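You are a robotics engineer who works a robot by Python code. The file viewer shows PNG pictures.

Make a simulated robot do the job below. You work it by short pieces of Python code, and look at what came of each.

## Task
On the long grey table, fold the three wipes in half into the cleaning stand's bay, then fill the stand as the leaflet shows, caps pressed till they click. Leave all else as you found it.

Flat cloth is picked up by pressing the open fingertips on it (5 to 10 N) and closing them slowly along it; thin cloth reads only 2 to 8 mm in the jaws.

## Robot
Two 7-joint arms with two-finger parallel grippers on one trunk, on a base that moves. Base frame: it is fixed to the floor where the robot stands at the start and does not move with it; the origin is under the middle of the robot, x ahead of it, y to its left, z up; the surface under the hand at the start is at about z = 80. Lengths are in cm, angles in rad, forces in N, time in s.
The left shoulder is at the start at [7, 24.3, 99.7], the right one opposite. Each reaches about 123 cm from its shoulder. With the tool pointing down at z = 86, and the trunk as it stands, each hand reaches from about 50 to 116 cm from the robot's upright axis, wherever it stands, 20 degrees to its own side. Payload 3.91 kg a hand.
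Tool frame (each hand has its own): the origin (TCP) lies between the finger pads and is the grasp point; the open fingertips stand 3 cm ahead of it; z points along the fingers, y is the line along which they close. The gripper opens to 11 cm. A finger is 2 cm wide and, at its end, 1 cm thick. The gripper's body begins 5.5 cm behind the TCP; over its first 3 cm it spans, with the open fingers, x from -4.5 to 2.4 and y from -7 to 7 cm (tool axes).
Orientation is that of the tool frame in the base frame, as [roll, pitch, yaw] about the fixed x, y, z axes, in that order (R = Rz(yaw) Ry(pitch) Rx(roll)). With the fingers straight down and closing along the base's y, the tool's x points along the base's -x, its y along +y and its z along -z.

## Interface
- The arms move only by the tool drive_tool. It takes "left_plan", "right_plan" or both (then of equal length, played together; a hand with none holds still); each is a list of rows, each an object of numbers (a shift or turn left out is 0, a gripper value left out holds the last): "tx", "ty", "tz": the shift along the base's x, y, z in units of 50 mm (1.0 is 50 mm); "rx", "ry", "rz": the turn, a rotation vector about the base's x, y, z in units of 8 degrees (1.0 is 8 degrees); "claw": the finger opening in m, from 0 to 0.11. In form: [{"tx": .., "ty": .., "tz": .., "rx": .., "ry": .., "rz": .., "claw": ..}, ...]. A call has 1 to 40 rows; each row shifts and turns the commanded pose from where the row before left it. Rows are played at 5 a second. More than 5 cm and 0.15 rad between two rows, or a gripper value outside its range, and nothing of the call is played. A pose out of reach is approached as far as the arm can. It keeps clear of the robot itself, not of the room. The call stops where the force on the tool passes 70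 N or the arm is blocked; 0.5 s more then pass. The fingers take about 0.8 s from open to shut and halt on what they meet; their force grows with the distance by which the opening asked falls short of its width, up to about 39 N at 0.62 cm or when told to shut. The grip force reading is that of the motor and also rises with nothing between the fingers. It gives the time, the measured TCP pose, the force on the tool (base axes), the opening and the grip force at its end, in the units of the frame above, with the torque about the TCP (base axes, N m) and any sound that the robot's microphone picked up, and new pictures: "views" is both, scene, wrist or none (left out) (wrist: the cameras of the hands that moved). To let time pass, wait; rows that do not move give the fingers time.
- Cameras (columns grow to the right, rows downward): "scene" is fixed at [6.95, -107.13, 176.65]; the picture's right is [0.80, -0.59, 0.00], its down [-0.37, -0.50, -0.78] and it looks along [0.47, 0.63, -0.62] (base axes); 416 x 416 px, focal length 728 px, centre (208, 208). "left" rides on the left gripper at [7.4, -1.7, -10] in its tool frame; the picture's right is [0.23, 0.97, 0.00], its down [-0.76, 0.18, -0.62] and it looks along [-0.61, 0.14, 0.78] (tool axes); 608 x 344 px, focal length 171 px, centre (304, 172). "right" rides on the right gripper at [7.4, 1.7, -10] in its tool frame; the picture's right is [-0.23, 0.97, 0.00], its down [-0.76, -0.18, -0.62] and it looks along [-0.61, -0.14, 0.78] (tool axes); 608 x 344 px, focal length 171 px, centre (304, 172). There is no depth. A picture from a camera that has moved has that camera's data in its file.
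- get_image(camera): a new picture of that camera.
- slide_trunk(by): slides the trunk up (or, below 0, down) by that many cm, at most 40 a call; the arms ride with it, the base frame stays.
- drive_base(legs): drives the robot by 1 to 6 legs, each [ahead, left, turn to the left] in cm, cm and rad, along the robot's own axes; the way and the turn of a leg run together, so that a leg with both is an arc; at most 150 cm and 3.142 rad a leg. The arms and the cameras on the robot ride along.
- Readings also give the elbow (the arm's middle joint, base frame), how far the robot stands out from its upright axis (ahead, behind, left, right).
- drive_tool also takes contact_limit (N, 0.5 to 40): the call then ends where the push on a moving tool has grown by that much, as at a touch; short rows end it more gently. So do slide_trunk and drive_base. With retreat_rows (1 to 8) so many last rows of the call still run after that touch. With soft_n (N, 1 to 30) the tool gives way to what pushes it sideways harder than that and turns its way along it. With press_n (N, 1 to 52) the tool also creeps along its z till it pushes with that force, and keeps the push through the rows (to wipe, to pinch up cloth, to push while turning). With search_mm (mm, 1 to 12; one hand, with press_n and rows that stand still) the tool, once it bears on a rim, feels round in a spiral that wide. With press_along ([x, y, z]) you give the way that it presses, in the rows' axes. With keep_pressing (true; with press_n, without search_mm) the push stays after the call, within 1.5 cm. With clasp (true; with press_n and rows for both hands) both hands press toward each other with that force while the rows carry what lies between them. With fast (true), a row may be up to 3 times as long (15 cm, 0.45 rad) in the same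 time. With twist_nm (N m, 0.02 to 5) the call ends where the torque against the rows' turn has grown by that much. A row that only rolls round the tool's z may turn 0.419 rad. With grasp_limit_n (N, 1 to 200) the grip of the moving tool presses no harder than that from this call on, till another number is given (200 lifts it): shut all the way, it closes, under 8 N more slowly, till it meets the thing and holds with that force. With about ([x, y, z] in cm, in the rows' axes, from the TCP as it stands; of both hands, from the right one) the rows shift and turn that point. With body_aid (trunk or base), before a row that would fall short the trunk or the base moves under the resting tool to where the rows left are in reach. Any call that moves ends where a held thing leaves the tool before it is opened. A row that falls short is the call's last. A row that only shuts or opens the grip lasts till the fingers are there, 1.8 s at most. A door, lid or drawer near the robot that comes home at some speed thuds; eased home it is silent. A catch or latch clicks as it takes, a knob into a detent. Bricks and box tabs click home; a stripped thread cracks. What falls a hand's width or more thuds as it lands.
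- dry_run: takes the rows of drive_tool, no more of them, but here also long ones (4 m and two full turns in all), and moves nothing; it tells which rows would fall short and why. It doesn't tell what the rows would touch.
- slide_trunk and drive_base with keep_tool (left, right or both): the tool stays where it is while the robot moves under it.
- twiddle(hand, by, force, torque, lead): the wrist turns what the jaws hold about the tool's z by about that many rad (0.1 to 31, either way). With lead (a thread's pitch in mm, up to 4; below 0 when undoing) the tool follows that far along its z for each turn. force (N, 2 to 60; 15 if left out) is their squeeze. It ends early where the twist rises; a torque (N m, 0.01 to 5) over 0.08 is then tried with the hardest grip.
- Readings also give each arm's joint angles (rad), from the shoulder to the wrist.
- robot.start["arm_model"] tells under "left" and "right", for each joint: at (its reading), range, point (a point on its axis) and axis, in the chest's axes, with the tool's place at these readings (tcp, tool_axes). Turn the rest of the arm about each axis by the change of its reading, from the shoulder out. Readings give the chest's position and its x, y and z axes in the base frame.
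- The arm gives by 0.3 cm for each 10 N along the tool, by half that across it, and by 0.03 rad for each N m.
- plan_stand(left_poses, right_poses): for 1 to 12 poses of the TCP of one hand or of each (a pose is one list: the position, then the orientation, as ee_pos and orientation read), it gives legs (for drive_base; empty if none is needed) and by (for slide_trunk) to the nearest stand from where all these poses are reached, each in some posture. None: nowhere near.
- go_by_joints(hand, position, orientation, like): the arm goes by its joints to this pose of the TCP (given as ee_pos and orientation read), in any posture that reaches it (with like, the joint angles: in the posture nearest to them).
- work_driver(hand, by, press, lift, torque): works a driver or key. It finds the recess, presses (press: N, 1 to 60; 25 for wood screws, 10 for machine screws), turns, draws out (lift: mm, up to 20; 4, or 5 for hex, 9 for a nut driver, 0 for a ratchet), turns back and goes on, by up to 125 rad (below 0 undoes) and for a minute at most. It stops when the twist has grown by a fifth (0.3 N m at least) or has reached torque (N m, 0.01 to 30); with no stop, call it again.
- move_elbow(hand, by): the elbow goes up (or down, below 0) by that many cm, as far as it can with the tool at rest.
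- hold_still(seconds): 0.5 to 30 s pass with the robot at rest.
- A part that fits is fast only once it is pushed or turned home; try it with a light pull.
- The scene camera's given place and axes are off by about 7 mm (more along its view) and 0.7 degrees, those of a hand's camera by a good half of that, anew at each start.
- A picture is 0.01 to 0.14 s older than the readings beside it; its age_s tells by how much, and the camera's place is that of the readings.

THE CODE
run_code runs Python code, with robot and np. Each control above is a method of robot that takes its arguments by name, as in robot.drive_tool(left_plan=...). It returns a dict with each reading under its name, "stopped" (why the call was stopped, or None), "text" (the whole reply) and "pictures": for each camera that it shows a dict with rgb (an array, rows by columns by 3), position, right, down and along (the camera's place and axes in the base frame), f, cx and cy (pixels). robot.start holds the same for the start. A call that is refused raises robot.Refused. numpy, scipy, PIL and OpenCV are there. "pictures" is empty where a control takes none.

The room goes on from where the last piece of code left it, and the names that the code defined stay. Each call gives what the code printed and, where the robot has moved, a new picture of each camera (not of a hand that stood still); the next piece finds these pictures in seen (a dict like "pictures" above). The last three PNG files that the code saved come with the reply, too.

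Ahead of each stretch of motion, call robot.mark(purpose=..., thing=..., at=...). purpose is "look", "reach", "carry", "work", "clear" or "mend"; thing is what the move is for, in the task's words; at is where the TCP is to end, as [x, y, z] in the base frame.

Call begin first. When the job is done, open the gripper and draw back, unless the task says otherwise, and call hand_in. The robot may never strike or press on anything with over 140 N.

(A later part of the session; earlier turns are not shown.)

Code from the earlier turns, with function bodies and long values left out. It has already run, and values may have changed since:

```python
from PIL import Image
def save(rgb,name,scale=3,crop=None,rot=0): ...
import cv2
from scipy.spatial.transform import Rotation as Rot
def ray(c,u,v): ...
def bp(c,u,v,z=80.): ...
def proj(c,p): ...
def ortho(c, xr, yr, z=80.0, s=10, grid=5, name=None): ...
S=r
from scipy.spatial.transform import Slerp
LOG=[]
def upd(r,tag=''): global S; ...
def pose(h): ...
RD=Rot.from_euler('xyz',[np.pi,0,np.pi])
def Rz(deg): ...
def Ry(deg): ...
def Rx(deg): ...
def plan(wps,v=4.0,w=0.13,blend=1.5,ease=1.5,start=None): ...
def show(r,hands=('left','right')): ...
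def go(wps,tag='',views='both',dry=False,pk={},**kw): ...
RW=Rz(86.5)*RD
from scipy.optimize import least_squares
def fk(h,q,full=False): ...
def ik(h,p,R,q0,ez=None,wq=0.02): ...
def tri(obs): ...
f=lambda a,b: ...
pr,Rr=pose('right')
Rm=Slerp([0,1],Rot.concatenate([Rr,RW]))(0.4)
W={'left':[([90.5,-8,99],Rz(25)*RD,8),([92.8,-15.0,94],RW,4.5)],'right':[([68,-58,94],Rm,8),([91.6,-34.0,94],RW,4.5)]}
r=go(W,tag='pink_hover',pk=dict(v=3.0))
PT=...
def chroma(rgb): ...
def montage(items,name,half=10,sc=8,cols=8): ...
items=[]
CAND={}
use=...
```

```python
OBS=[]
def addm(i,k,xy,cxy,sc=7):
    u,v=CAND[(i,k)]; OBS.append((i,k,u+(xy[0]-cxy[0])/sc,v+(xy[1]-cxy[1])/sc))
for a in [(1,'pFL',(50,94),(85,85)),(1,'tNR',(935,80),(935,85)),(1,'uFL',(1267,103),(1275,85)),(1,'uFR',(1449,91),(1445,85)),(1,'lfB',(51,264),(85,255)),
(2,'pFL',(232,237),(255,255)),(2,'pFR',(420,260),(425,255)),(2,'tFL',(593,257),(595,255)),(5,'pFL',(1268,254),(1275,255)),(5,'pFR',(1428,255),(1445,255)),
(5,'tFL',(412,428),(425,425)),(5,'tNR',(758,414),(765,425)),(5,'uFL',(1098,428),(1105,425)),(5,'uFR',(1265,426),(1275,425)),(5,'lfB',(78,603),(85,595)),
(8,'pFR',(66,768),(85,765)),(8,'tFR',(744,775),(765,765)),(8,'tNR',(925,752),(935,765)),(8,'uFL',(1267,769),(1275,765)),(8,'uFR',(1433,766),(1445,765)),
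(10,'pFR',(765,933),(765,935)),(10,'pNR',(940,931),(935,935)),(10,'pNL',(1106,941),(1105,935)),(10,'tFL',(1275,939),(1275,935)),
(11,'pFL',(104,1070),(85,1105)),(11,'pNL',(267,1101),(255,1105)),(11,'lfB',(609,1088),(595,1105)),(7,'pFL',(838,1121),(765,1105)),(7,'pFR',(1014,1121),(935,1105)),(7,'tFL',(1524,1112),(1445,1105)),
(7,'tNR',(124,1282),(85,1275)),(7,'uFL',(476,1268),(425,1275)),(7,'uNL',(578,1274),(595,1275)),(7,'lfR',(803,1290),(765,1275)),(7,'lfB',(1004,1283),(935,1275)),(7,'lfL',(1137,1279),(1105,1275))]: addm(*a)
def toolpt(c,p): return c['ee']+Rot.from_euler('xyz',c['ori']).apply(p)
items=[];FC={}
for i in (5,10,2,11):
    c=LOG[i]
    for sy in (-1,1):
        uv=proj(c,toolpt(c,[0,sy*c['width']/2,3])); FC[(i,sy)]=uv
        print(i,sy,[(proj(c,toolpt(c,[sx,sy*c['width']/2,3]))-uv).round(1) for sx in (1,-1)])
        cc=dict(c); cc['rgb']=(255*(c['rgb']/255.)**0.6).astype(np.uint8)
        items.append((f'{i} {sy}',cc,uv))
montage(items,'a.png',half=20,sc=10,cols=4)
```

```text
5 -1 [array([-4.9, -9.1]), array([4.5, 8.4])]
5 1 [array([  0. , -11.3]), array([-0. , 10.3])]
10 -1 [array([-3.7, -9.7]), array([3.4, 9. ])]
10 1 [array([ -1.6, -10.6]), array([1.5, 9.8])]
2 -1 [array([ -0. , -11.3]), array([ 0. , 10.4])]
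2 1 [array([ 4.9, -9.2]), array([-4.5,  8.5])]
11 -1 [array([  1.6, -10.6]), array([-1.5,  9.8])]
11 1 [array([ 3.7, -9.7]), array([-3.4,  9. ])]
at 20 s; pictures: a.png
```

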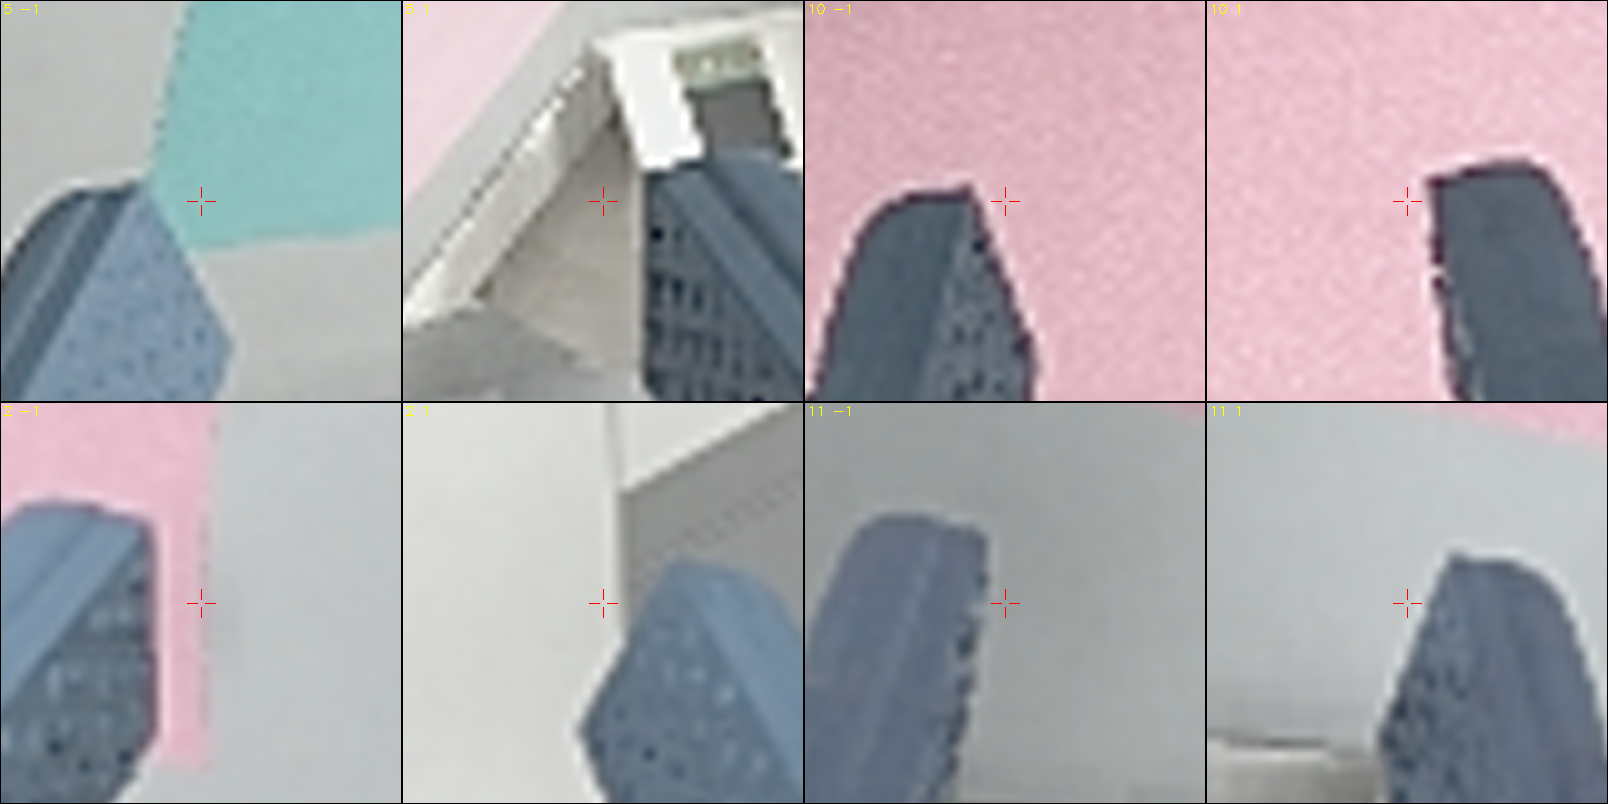

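```python
FOBS=[]
for i,sy,a,b,cc in [(5,-1,(148,181),(234,352),(201,201)),(5,1,(644,173),(643,383),(603,201)),(10,-1,(971,185),(1038,365),(1005,201)),(10,1,(1427,177),(1446,388),(1407,201)),
  (2,-1,(155,521),(158,733),(201,603)),(2,1,(672,557),(579,733),(603,603)),(11,-1,(988,531),None,(1005,603)),(11,1,(1452,552),(1378,738),(1407,603))]:
    for sx,q in ((1,a),(-1,b)):
        if q: FOBS.append((i,sx,sy,*(FC[(i,sy)]+(np.array(q)-cc)/10)))
CAL={k:np.zeros(6) for k in ('left','right','scene')}
def cal(c,x=None):
    x=CAL[c['cam']] if x is None else x
    R=np.stack([c['right'],c['down'],c['along']],1); U,_,Vt=np.linalg.svd(R); R=U@Vt
    R2=R@Rot.from_rotvec(np.radians(x[3:6])).as_matrix()
    d=dict(c); d['position']=np.array(c['position'])+R@x[:3]; d['right'],d['down'],d['along']=R2.T
    return d
ZT=81.0; ZT_sig=2.0
ONT=set(PT)
def BA(verbose=True):
    global ZT
    keys=[k for k in PT if any(o[1]==k for o in OBS)]
    x0=np.concatenate([CAL['left'],CAL['right'],CAL['scene'],[ZT,1,3,0]]+[PT[k] for k in keys])
    ids=sorted(set(o[0] for o in OBS)|set(o[0] for o in FOBS))
    def res(x,det=False):
        C={'left':x[0:6],'right':x[6:12],'scene':x[12:18]}; zt,hx,tz,dy=x[18:22]; Pp={k:x[22+3*j:25+3*j] for j,k in enumerate(keys)}
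        cams={i:cal(LOG[i],C[LOG[i]['cam']]) for i in ids}
        e=[(proj(cams[i],Pp[k])-(u,v))/0.5 for i,k,u,v in OBS]
        e+=[(proj(cams[i],toolpt(LOG[i],[sx*hx,sy*(LOG[i]['width']/2+dy),tz]))-(u,v))/0.5 for i,sx,sy,u,v in FOBS]
        if det: return np.array(e)*0.5,Pp
        e=list(np.concatenate(e))
        for k in ('left','right'): e+=list(C[k][:3]/0.3)+list(C[k][3:]/0.35)
        e+=list(C['scene'][:3]/[0.6,0.6,1.2])+list(C['scene'][3:]/0.6)
        e+=[(zt-ZT0)/ZT_sig,(hx-1)/0.1,(tz-3)/0.1,dy/0.15]
        e+=[(Pp[k][2]-zt-0.1)/0.12 for k in keys if k in ONT]
        return np.array(e)
    s=least_squares(res,x0,loss='soft_l1',f_scale=2)
    x=s.x; CAL['left'],CAL['right'],CAL['scene']=x[0:6],x[6:12],x[12:18]; ZT=x[18]
    e,Pp=res(x,True)
    for k in keys: PT[k]=Pp[k]
    if verbose:
        cov=np.linalg.pinv(s.jac.T@s.jac); sd=np.sqrt(np.diag(cov))
        for j,k in enumerate(CAL): print(k,CAL[k].round(2),'sd',sd[6*j:6*j+6].round(2))
        print('zt,finger',x[18:22].round(2),sd[18].round(2),'rms',np.sqrt((e**2).mean()).round(2))
        print('big:',[(o[:2],ee.round(1).tolist()) for o,ee in zip(OBS+FOBS,e) if np.abs(ee).max()>1.0])
        print({k:PT[k].round(2).tolist() for k in keys})
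ZT0=80.5
BA()
```

```text
left [ 0.07 -0.34  0.51  0.2   0.06 -0.12] sd [0.04 0.08 0.09 0.21 0.14 0.11]
right [-0.16 -0.69  0.23 -0.03  0.17 -0.47] sd [0.03 0.06 0.08 0.1  0.08 0.09]
scene [-0.08  0.53 -0.34 -0.12 -0.75 -0.58] sd [0.48 0.52 0.49 0.18 0.18 0.24]
zt,finger [80.03  0.98  2.96  0.09] 0.1 rms 0.29
big: [((5, 'lfB'), [-0.0, -1.1]), ((10, -1), [0.4, -1.4])]
{'pFL': [103.86, -13.25, 80.16], 'pFR': [102.25, -38.04, 80.06], 'pNR': [77.17, -36.21, 80.13], 'pNL': [78.58, -11.34, 80.21], 'tFL': [102.07, -42.29, 80.16], 'tFR': [100.27, -67.11, 80.13], 'tNR': [75.18, -65.21, 80.08], 'uFL': [71.97, -43.85, 80.12], 'uFR': [70.28, -68.52, 80.12], 'uNL': [46.88, -41.82, 80.13], 'lfR': [86.58, -6.0, 80.13], 'lfB': [105.63, -4.89, 80.15], 'lfL': [84.14, 36.23, 80.13]}
at 20 s; pictures: none, as the robot has not moved
```

```python
c10,c11,c7,c1,c5=[cal(LOG[i]) for i in (10,11,7,1,5)]
ortho(c10,(72,110),(-44,-4),z=80.15,s=25,grid=2,name='a.png')
x,e=tri([(c7,(208.5,190.8)),(c11,(379.5,167))]); print('back-left top',x.round(2),e)
x,e=tri([(c7,(316,291.5)),(c1,(461,166)),(c5,(339,97))]); print('back-right top',x.round(2),e)
zt=x[2]
a=ortho(c7,(48,84),(-48,0),z=83.3,s=25,grid=2,name='b.png')
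a=ortho(c11,(48,84),(-48,0),z=83.3,s=25,grid=2,name='c.png')
```

```text
back-left top [78.82 -7.55 82.07] [0.87, 0.87]
back-right top [ 76.59 -42.89  82.92] [0.09, 0.17, 0.17]
at 20 s; pictures: a.png, b.png, c.png
```

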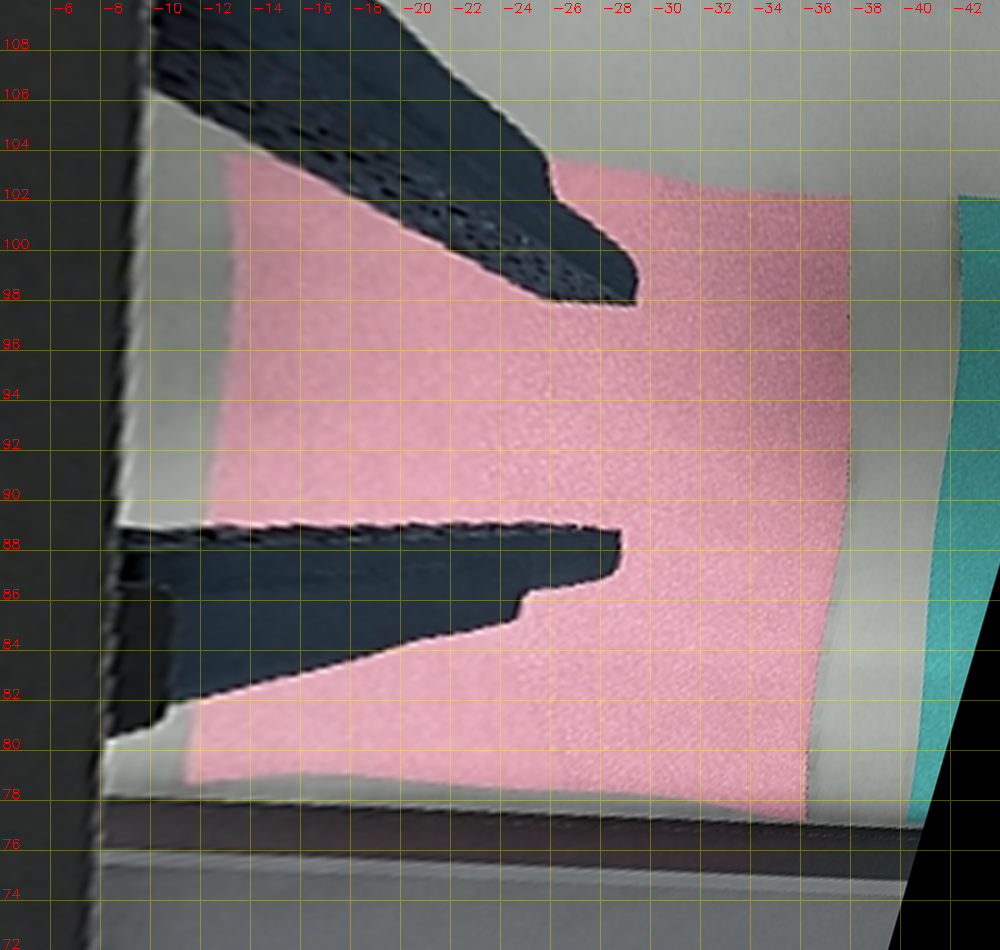

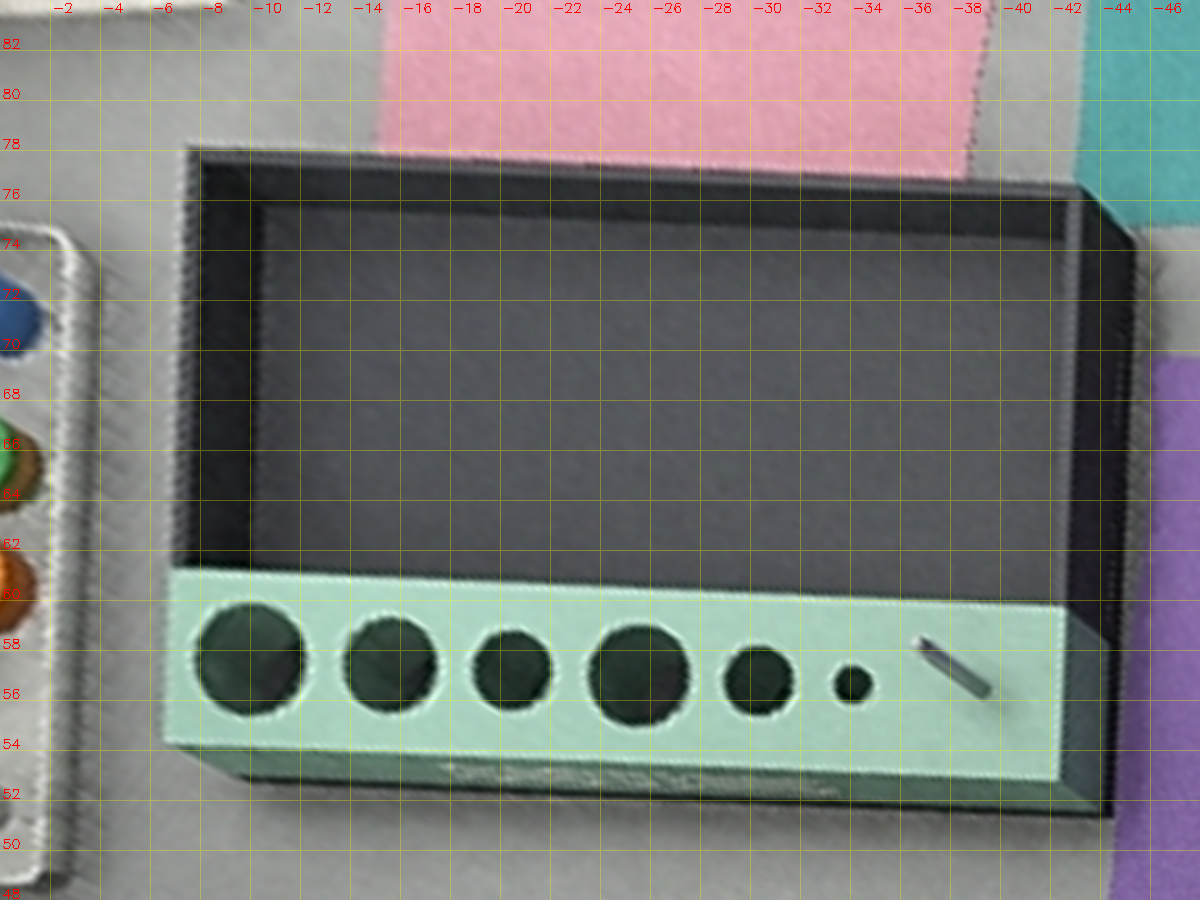

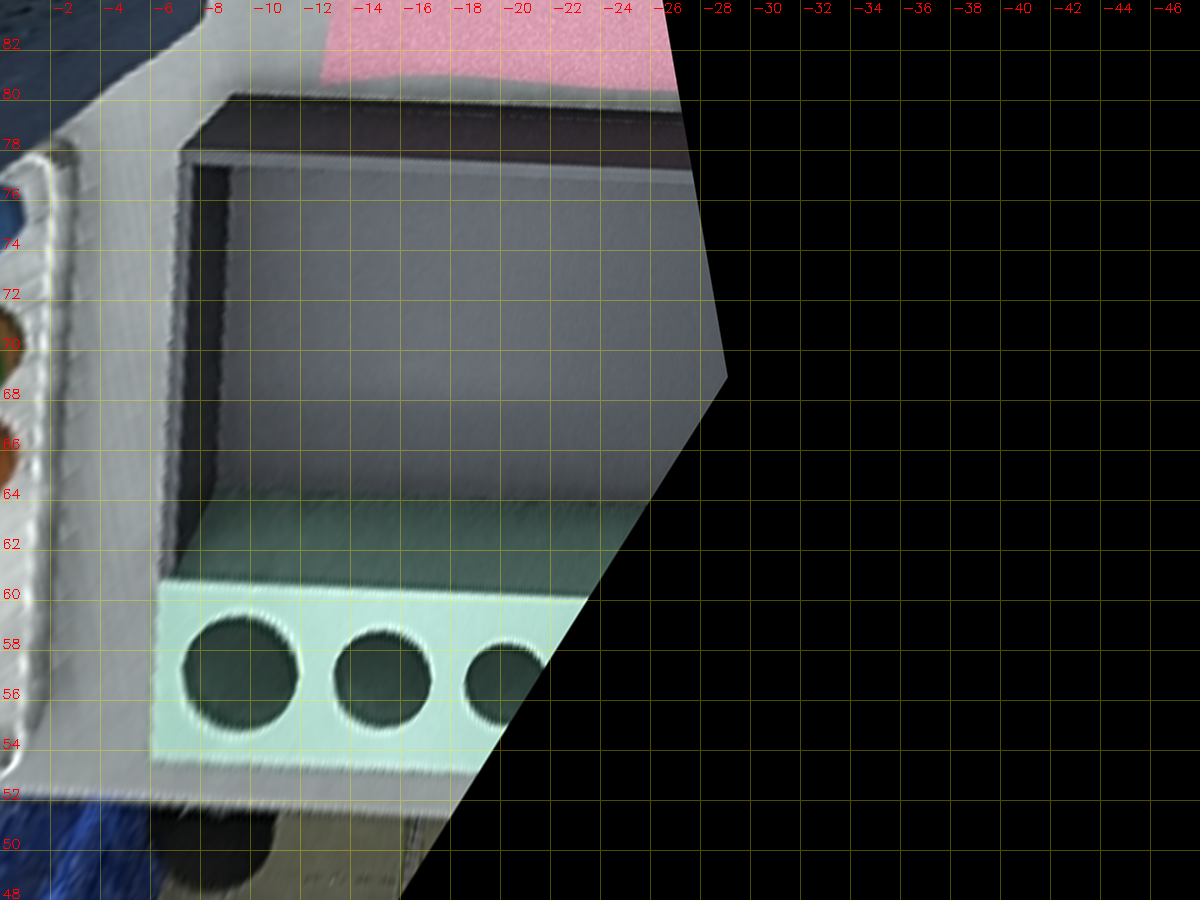

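```python
gl=np.array([91.25,-15.2]); gr=np.array([89.93,-34.2])
robot.mark(purpose="reach",thing="pink wipe",at=[89.9,-34.2,83.1])
r=go({'left':[([*gl,86],RW,None),([*gl,83.6],RW,None)],'right':[([*gr,86],RW,None),([*gr,83.6],RW,None)]},tag='pink_down',pk=dict(v=[3,1.5]),views='none')
r=upd(robot.drive_tool(left_plan=[{}]*5,right_plan=[{}]*5,press_n=7,views='both'),'pink_press'); show(r)
```

```text
t 22.1 stopped: None
left [91.23, -15.25, 83.66] [3.14, 0.0, -1.632] F [0.0, -0.2, 0.1] T [0.04, 0.0, 0.01] w 4.61 g 0.1 j [1.726, 0.532, -1.738, 1.415, 1.709, -1.497, 2.381] elb [55.1, 20.4, 106.6]
right [89.9, -34.13, 83.59] [-3.136, -0.002, -1.634] F [-0.1, -0.1, 0.1] T [0.01, -0.01, 0.01] w 4.61 g 0.0 j [1.492, 0.447, -1.37, 1.421, 1.461, -1.716, -0.553] elb [57.1, -72.4, 96.4]
  > left joints allow a turn about the tool's z of: [5.236, -0.698]
  > right joints allow a turn about the tool's z of: [3.665, -2.269]
  > stops so far: 1
t 23.6 stopped: None
left [91.23, -15.21, 83.2] [-3.14, 0.0, -1.632] F [-0.6, 0.4, 7.9] T [0.07, -0.06, 0.02] w 4.32 g 1.4 j [1.719, 0.531, -1.738, 1.412, 1.702, -1.492, 2.379] elb [55.1, 20.4, 106.2]
right [89.91, -34.17, 83.11] [-3.142, -0.002, -1.634] F [-1.3, -0.8, 7.9] T [-0.04, 0.13, 0.01] w 4.44 g 0.1 j [1.485, 0.443, -1.37, 1.414, 1.457, -1.714, -0.559] elb [57.1, -72.3, 96.1]
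  > left joints allow a turn about the tool's z of: [5.236, -0.524]
  > right joints allow a turn about the tool's z of: [3.665, -2.269]
  > stops so far: 1
at 24 s; pictures: scene, right, left
```

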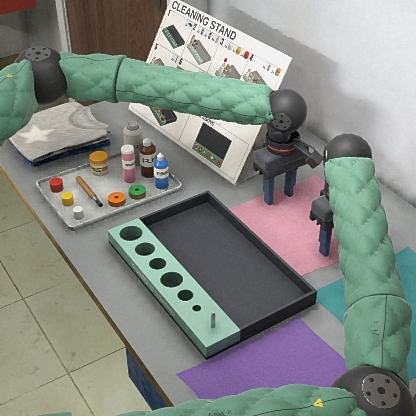

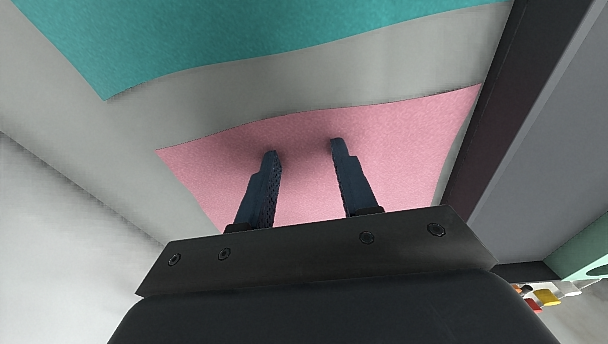

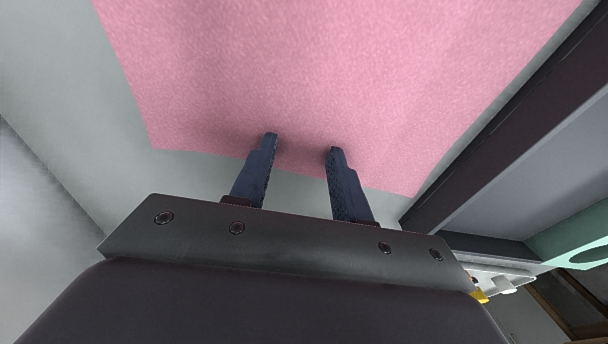

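```python
robot.mark(purpose="work",thing="pink wipe",at=[89.9,-34.2,83.1])
rows=[{'claw':c/100} for c in (3.9,3.3,2.7,2.1,1.5,0.8,0.0)]+[{'claw':0.0}]*2
r=upd(robot.drive_tool(left_plan=rows,right_plan=rows,press_n=7,views='both'),'pink_pinch'); show(r)
```

```text
t 28.6 stopped: None
left [91.23, -15.23, 83.2] [-3.136, 0.002, -1.634] F [0.0, 0.2, 7.2] T [0.04, 0.01, 0.01] w 0.2 g 30.9 j [1.717, 0.532, -1.735, 1.415, 1.696, -1.492, 2.379] elb [55.1, 20.5, 106.1]
right [89.88, -34.17, 83.11] [-3.142, -0.004, -1.627] F [-0.3, 0.2, 7.1] T [-0.01, 0.0, 0.0] w 0.2 g 30.7 j [1.485, 0.443, -1.37, 1.414, 1.456, -1.717, -0.564] elb [57.1, -72.3, 96.1]
  > left joints allow a turn about the tool's z of: [5.236, -0.524]
  > right joints allow a turn about the tool's z of: [3.665, -2.269]
  > stops so far: 1
at 29 s; pictures: scene, right, left
```

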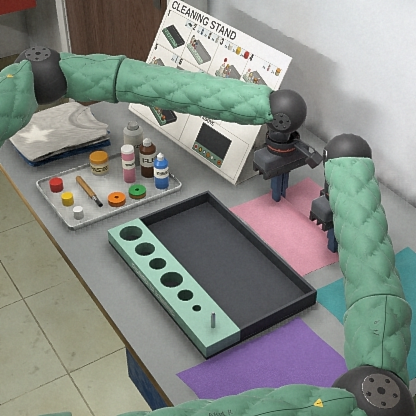

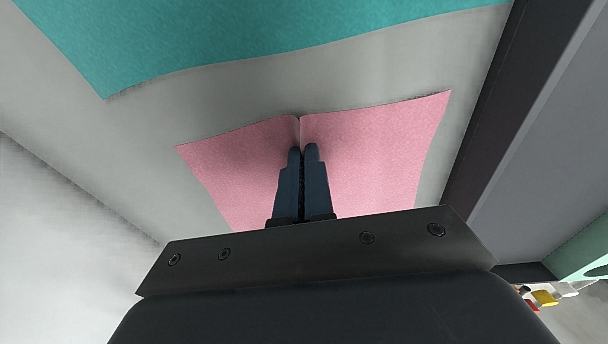

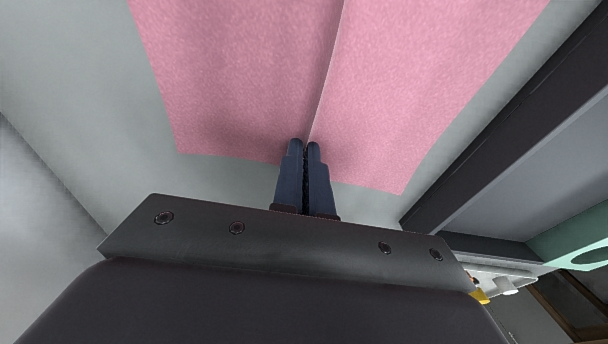

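```python
RB=Rz(87.7)*RD
ub=np.array([np.sin(np.radians(2.3)),np.cos(np.radians(2.3)),0]); nb=np.array([ub[1],-ub[0],0])  # along the bay, and towards its back
B0=np.array([60.4,-24.9,0])   # middle of the bay's front side
def bay(d,s,z): return B0+nb*d+ub*s+np.array([0,0,z])
robot.mark(purpose="carry",thing="pink wipe",at=list(map(float,bay(20,-9.5,97.5))))
r=go({'left':[([*gl,94],RW,None),(bay(26,9.5,97.5),RB,None),(bay(20,9.5,97.5),RB,None)],
      'right':[([*gr,94],RW,None),(bay(26,-9.5,97.5),RB,None),(bay(20,-9.5,97.5),RB,None)]},tag='pink_lift',pk=dict(v=1.6,ease=2.5))
save(r['pictures']['scene']['rgb'],'a.png',5,(170,100,416,340))
```

```text
t 32.5 stopped: None
left [80.78, -16.22, 97.14] [3.133, -0.005, -1.609] F [0.0, 0.0, 0.0] T [0.0, -0.01, -0.01] w 0.2 g 30.8 j [1.871, 0.623, -1.658, 1.66, 1.82, -1.634, 2.569] elb [51.2, 24.8, 112.8]
right [80.08, -35.15, 97.12] [-3.136, 0.002, -1.616] F [0.1, 0.1, 0.1] T [-0.01, 0.0, 0.01] w 0.2 g 30.8 j [1.695, 0.552, -1.41, 1.656, 1.684, -1.777, -0.403] elb [54.4, -77.5, 106.0]
  > left joints allow a turn about the tool's z of: [5.585, -0.524]
  > right joints allow a turn about the tool's z of: [3.491, -2.443]
  > stops so far: 1
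at 33 s; pictures: scene, right, left, a.png
```

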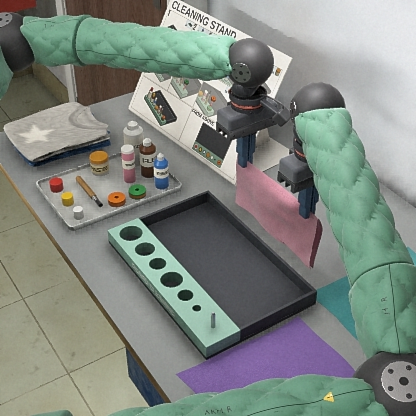

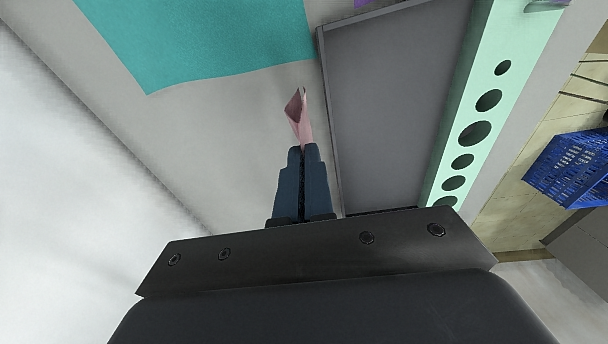

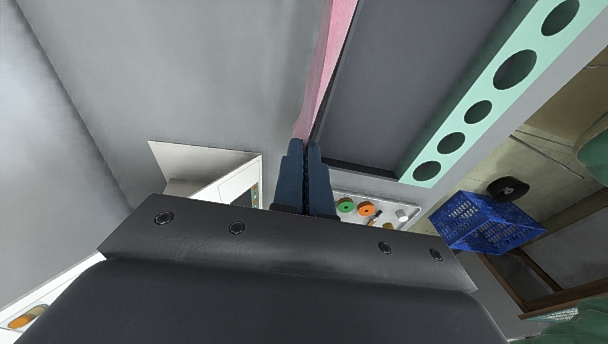

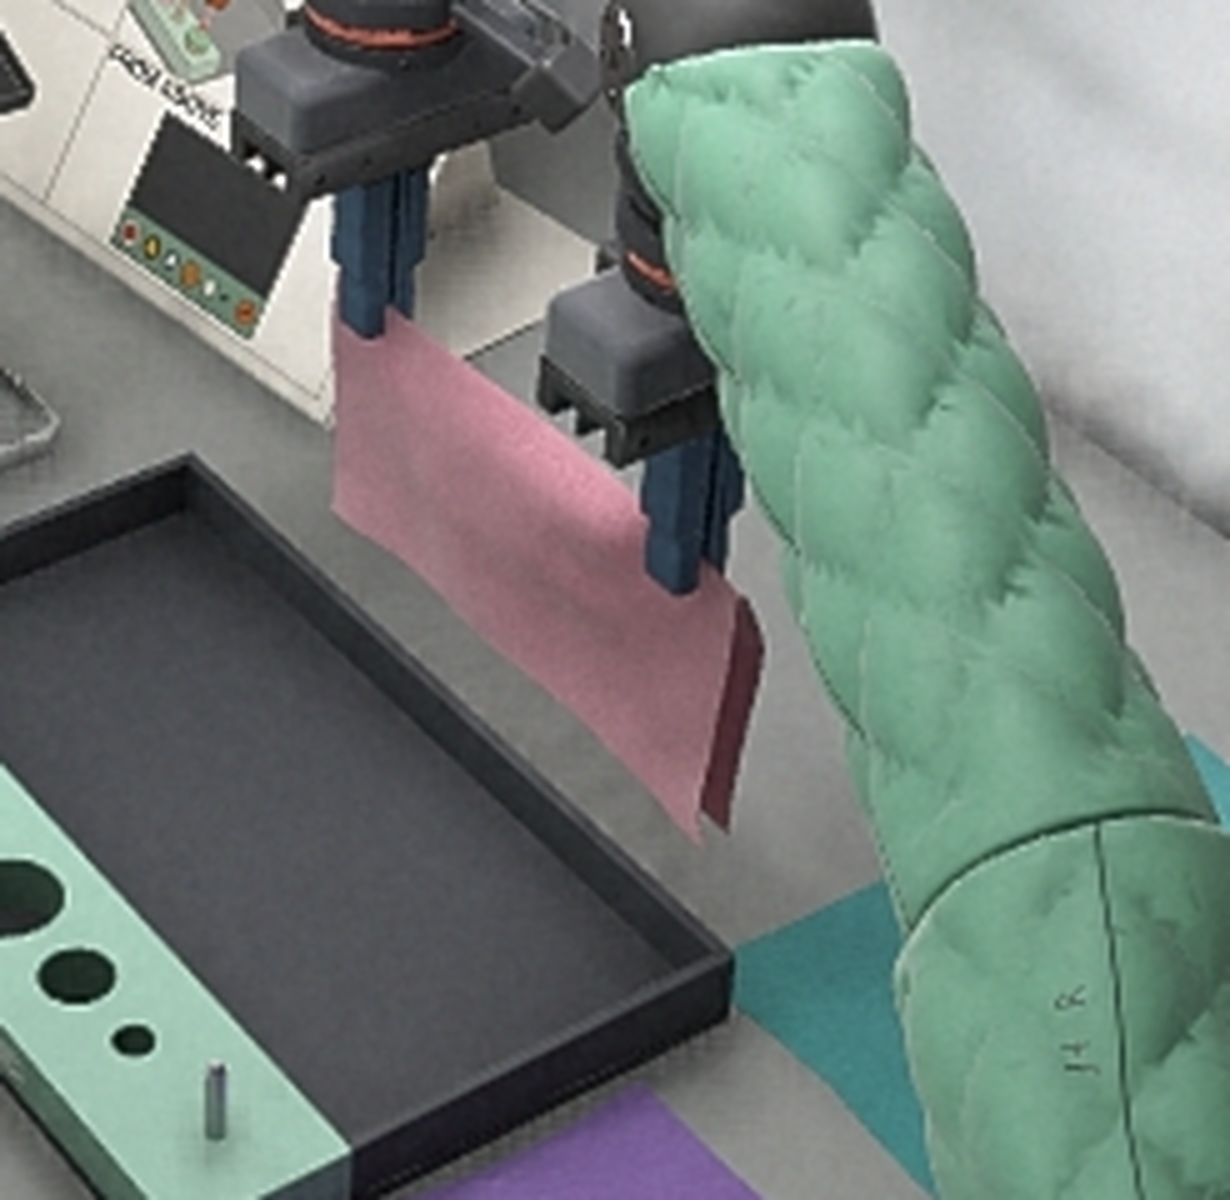

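```python
cs=cal(LOG[-3]); print(cs['cam'])
o,d=ray(cs,310,269); print(o+d*(-38.0-o[1])/d[1], o+d*(79.7-o[0])/d[0])
def lean(a): return Rot.from_rotvec(-np.radians(a)*ub)*RB
def tipw(d,s,z,a):
    R=lean(a); return (bay(d,s,z)-3*R.as_matrix()[:,2],R,None)
def laypath(s,dz=0): return [tipw(16,s,92.6,2),tipw(11.5,s,90.4,8),tipw(7.5,s,86.5+dz,17),tipw(4.5,s,82.2+dz,25)]
W={'left':laypath(9.5),'right':laypath(-9.5)}
pl=go(W,dry=True,pk=dict(v=1.3,ease=2.5))
```

```text
scene
[ 79.62324787 -38.          83.06875837] [ 79.7        -37.9269573   82.97070111]
19 rows: every row is in reach
at 34 s; pictures: scene
```

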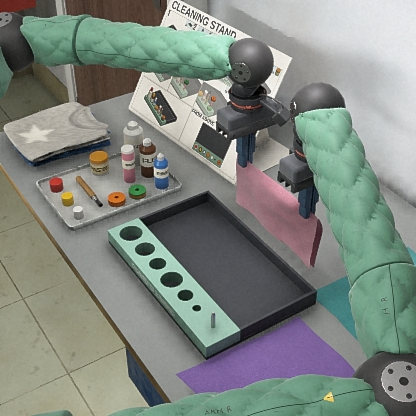

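```python
def simrows(h,q,rows,sub=2):
    q=np.array(q,float); p,R=fk(h,q); R=Rot.from_matrix(R); out=[]
    for row in rows:
        for _ in range(sub):
            p=p+5*np.array([row.get(k,0) for k in ('tx','ty','tz')])/sub
            R=Rot.from_rotvec(np.radians(8)*np.array([row.get(k,0) for k in ('rx','ry','rz')])/sub)*R
            for it in range(3):
                t,Rt=fk(h,q); e=np.r_[p-t,30*(R*Rot.from_matrix(Rt).inv()).as_rotvec()]
                J=np.zeros((6,7))
                for j in range(7):
                    dq=q.copy(); dq[j]+=1e-4; t2,R2=fk(h,dq); J[:,j]=np.r_[t2-t,30*Rot.from_matrix(R2@Rt.T).as_rotvec()]/1e-4
                q=q+J.T@np.linalg.solve(J@J.T+0.5*np.eye(6),e)
        out.append((q.copy(),fk(h,q,True)[2]))
    return out
qa=[0.965,1.318,-0.642,1.801,2.126,-1.477,-0.113]
old=plan({'right':[([68,-58,94],Rm,8),([91.6,-34.0,94],RW,4.5)]},v=3.0,start={'right':(pr,Rr)})
o=simrows('right',qa,old['right_plan'])
for q,pts in o[::2]+o[-1:]: print(q.round(2),pts[3].round(0),pts[4].round(0),pts[5].round(0))
print('--- lay down')
for h in ('right','left'):
    o=simrows(h,S[h+'_joint angles'],pl[h+'_plan'])
    for q,pts in o[::6]+o[-1:]: print(h,q.round(2),pts[3].round(0),pts[4].round(0),pts[5].round(0))
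```

```text
[ 0.97  1.31 -0.65  1.81  2.11 -1.49 -0.11] [  22. -103.   93.] [  37. -101.   99.] [ 66. -88. 111.]
[ 1.03  1.23 -0.68  1.88  2.01 -1.54 -0.09] [  26. -102.   92.] [ 40. -97.  98.] [ 67. -81. 111.]
[ 1.08  1.14 -0.72  1.94  1.92 -1.6  -0.06] [  30. -100.   91.] [ 44. -93.  97.] [ 67. -73. 112.]
[ 1.14  1.03 -0.78  1.97  1.84 -1.68 -0.05] [ 35. -97.  90.] [ 48. -89.  97.] [ 68. -66. 112.]
[ 1.22  0.9  -0.84  1.9   1.75 -1.76 -0.1 ] [ 41. -93.  90.] [ 53. -84.  97.] [ 72. -60. 112.]
[ 1.28  0.78 -0.91  1.8   1.67 -1.82 -0.18] [ 47. -88.  90.] [ 58. -78.  97.] [ 76. -54. 113.]
[ 1.35  0.66 -0.98  1.69  1.59 -1.87 -0.27] [ 51. -83.  92.] [ 63. -73.  98.] [ 81. -49. 113.]
[ 1.4   0.55 -1.05  1.56  1.51 -1.9  -0.39] [ 55. -77.  94.] [ 66. -68. 100.] [ 85. -43. 114.]
[ 1.46  0.44 -1.11  1.42  1.44 -1.92 -0.52] [ 57. -72.  96.] [ 69. -62. 101.] [ 88. -37. 114.]
[ 1.5   0.37 -1.15  1.32  1.39 -1.92 -0.61] [ 59. -68.  97.] [ 71. -58. 102.] [ 91. -33. 114.]
[ 1.5   0.37 -1.15  1.32  1.39 -1.92 -0.61] [ 59. -68.  97.] [ 71. -58. 102.] [ 91. -33. 114.]
--- lay down
right [ 1.69  0.55 -1.41  1.66  1.68 -1.78 -0.4 ] [ 55. -77. 106.] [ 65. -65. 110.] [ 79. -35. 117.]
right [ 1.68  0.62 -1.42  1.88  1.62 -1.72 -0.27] [ 53. -80. 105.] [ 61. -66. 108.] [ 70. -34. 114.]
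right [ 1.65  0.68 -1.46  2.12  1.41 -1.65 -0.1 ] [ 51. -83. 104.] [ 57. -68. 106.] [ 61. -34. 109.]
right [ 1.61  0.7  -1.53  2.27  1.19 -1.62  0.03] [ 51. -84. 101.] [ 55. -68. 102.] [ 54. -34. 103.]
right [ 1.61  0.7  -1.53  2.27  1.19 -1.62  0.03] [ 51. -84. 101.] [ 55. -68. 102.] [ 54. -34. 103.]
left [ 1.87  0.63 -1.66  1.67  1.82 -1.63  2.57] [ 51.  25. 112.] [ 63.  14. 114.] [ 80. -16. 117.]
left [ 1.88  0.71 -1.67  1.9   1.72 -1.55  2.71] [ 49.  29. 112.] [ 58.  16. 113.] [ 71. -15. 114.]
left [ 1.86  0.79 -1.71  2.15  1.49 -1.45  2.89] [ 46.  33. 110.] [ 54.  18. 110.] [ 61. -15. 109.]
left [ 1.82  0.83 -1.76  2.31  1.24 -1.4   3.05] [ 46.  34. 108.] [ 51.  19. 107.] [ 55. -15. 103.]
left [ 1.82  0.83 -1.76  2.31  1.24 -1.4   3.05] [ 46.  34. 108.] [ 51.  19. 107.] [ 55. -15. 103.]
at 34 s; pictures: none, as the robot has not moved
```

```python
robot.mark(purpose="carry",thing="pink wipe into the bay",at=list(map(float,W['right'][-1][0])))
r=go(W,tag='pink_lay',pk=dict(v=1.3,ease=2.5))
save(r['pictures']['scene']['rgb'],'a.png',5,(100,130,340,370))
```

```text
t 37.9 stopped: None
left [64.01, -15.5, 85.0] [-2.705, 0.0, -1.609] F [0.4, 0.0, -0.1] T [-0.01, 0.06, -0.01] w 0.2 g 31.0 j [1.693, 0.838, -1.634, 2.299, 1.21, -1.477, 3.018] elb [45.8, 33.9, 104.1]
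right [63.22, -34.5, 85.05] [-2.714, -0.005, -1.611] F [0.3, 0.0, -0.1] T [0.0, 0.06, 0.01] w 0.2 g 31.0 j [1.606, 0.695, -1.534, 2.265, 1.194, -1.618, 0.024] elb [50.8, -84.0, 101.3]
  > left joints allow a turn about the tool's z of: [6.109, 0.0]
  > right joints allow a turn about the tool's z of: [3.142, -3.142]
  > stops so far: 1
at 38 s; pictures: scene, right, left, a.png
```

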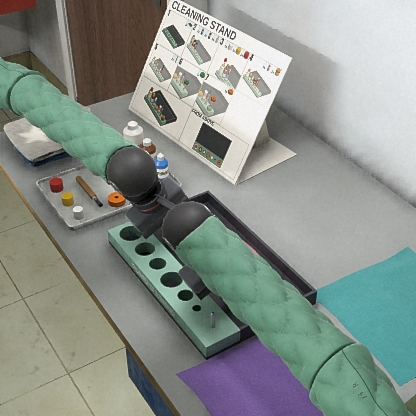

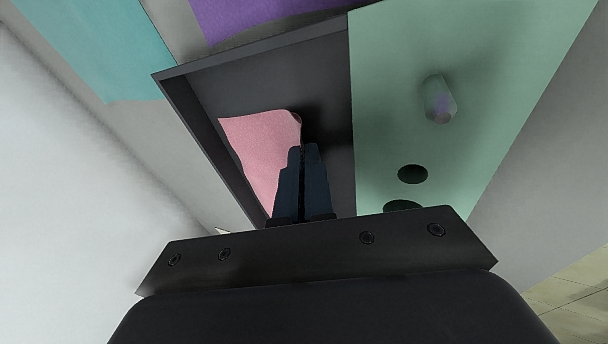

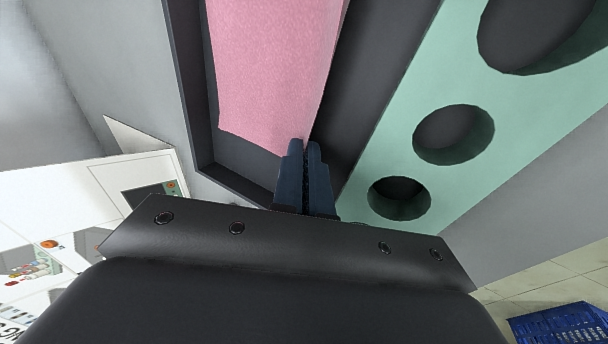

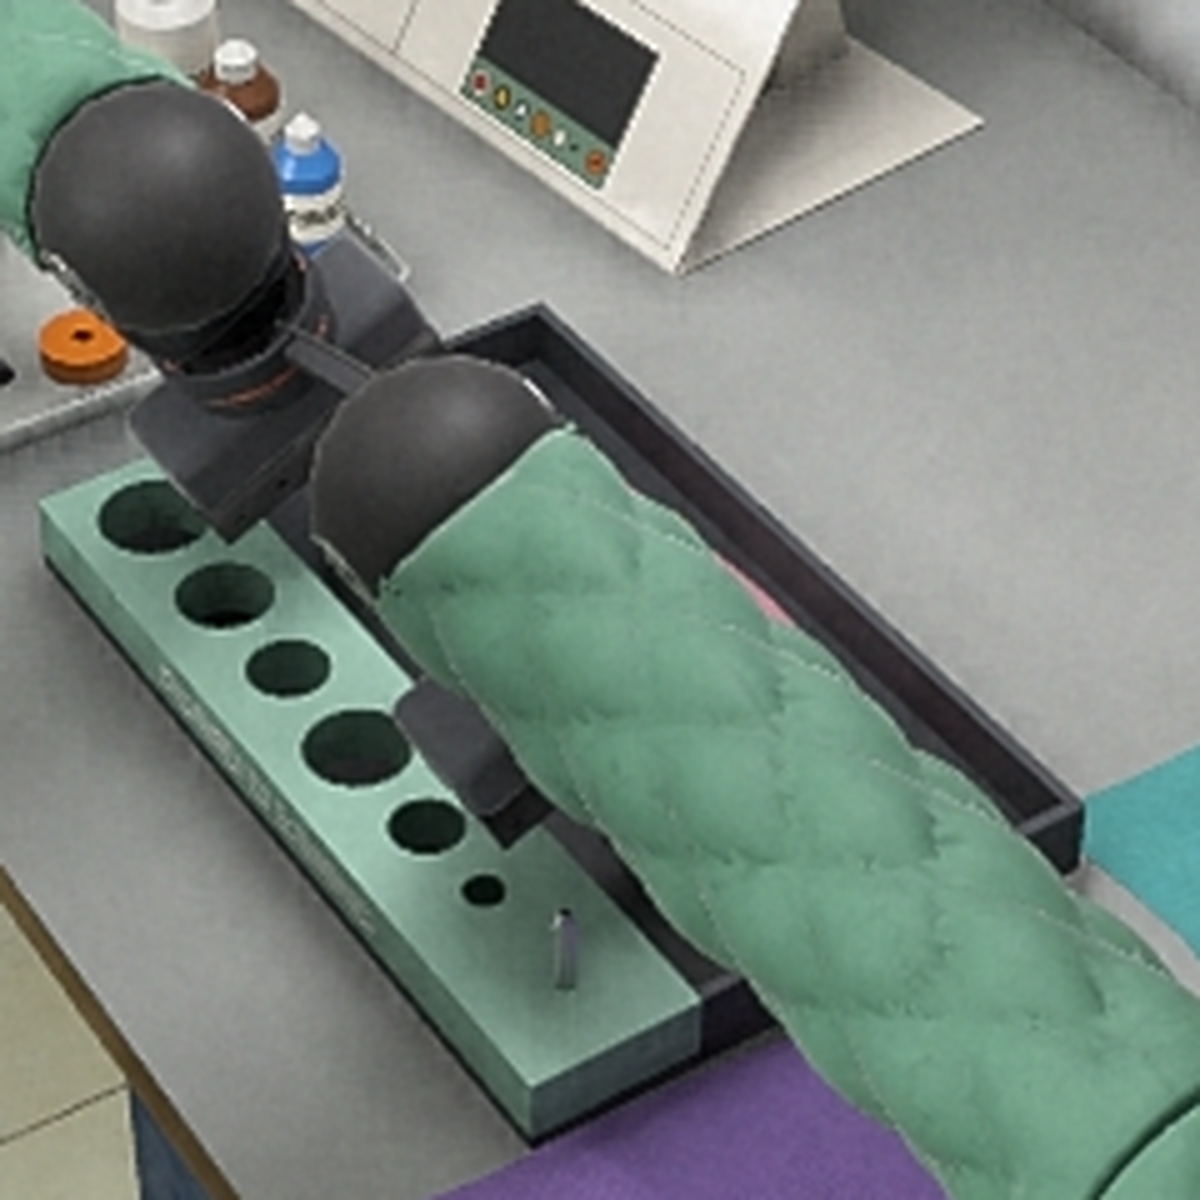

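```python
sc_leaf=LOG[-3]
robot.mark(purpose="clear",thing="pink wipe",at=list(map(float,bay(5,-11,96))))
rows=[{'claw':0.022}]
r=upd(robot.drive_tool(left_plan=rows,right_plan=rows))
ax=lean(25).as_matrix()[:,2]
pL,_=pose('left'); pR,_=pose('right')
W={'left':[(pL-4*ax,lean(25),None),(bay(5,8,96),RB,4.5)],'right':[(pR-4*ax,lean(25),None),(bay(5,-11,96),RB,4.5)]}
r=go(W,tag='pink_clear',pk=dict(v=[1.5,3],ease=2))
save(sc_leaf['rgb'],'a.png',8,(125,0,300,190))
ortho(cal(LOG[-2]),(50,84),(-48,0),z=80.8,s=25,grid=2,name='b.png')
```

```text
t 41.0 stopped: None
left [65.72, -17.1, 96.0] [3.136, -0.005, -1.609] F [0.1, 0.1, -0.3] T [-0.02, 0.01, 0.0] w 4.49 g 0.1 j [1.778, 0.738, -1.494, 2.028, 1.803, -1.689, 2.845] elb [48.6, 29.8, 108.7]
right [64.96, -36.1, 96.02] [-3.14, -0.002, -1.609] F [-0.1, 0.0, -0.1] T [-0.01, -0.02, 0.0] w 4.49 g 0.0 j [1.691, 0.677, -1.386, 2.03, 1.761, -1.761, -0.157] elb [50.9, -83.4, 105.6]
  > left joints allow a turn about the tool's z of: [5.76, -0.175]
  > right joints allow a turn about the tool's z of: [3.142, -2.793]
  > stops so far: 1
at 41 s; pictures: scene, right, left, a.png, b.png
```

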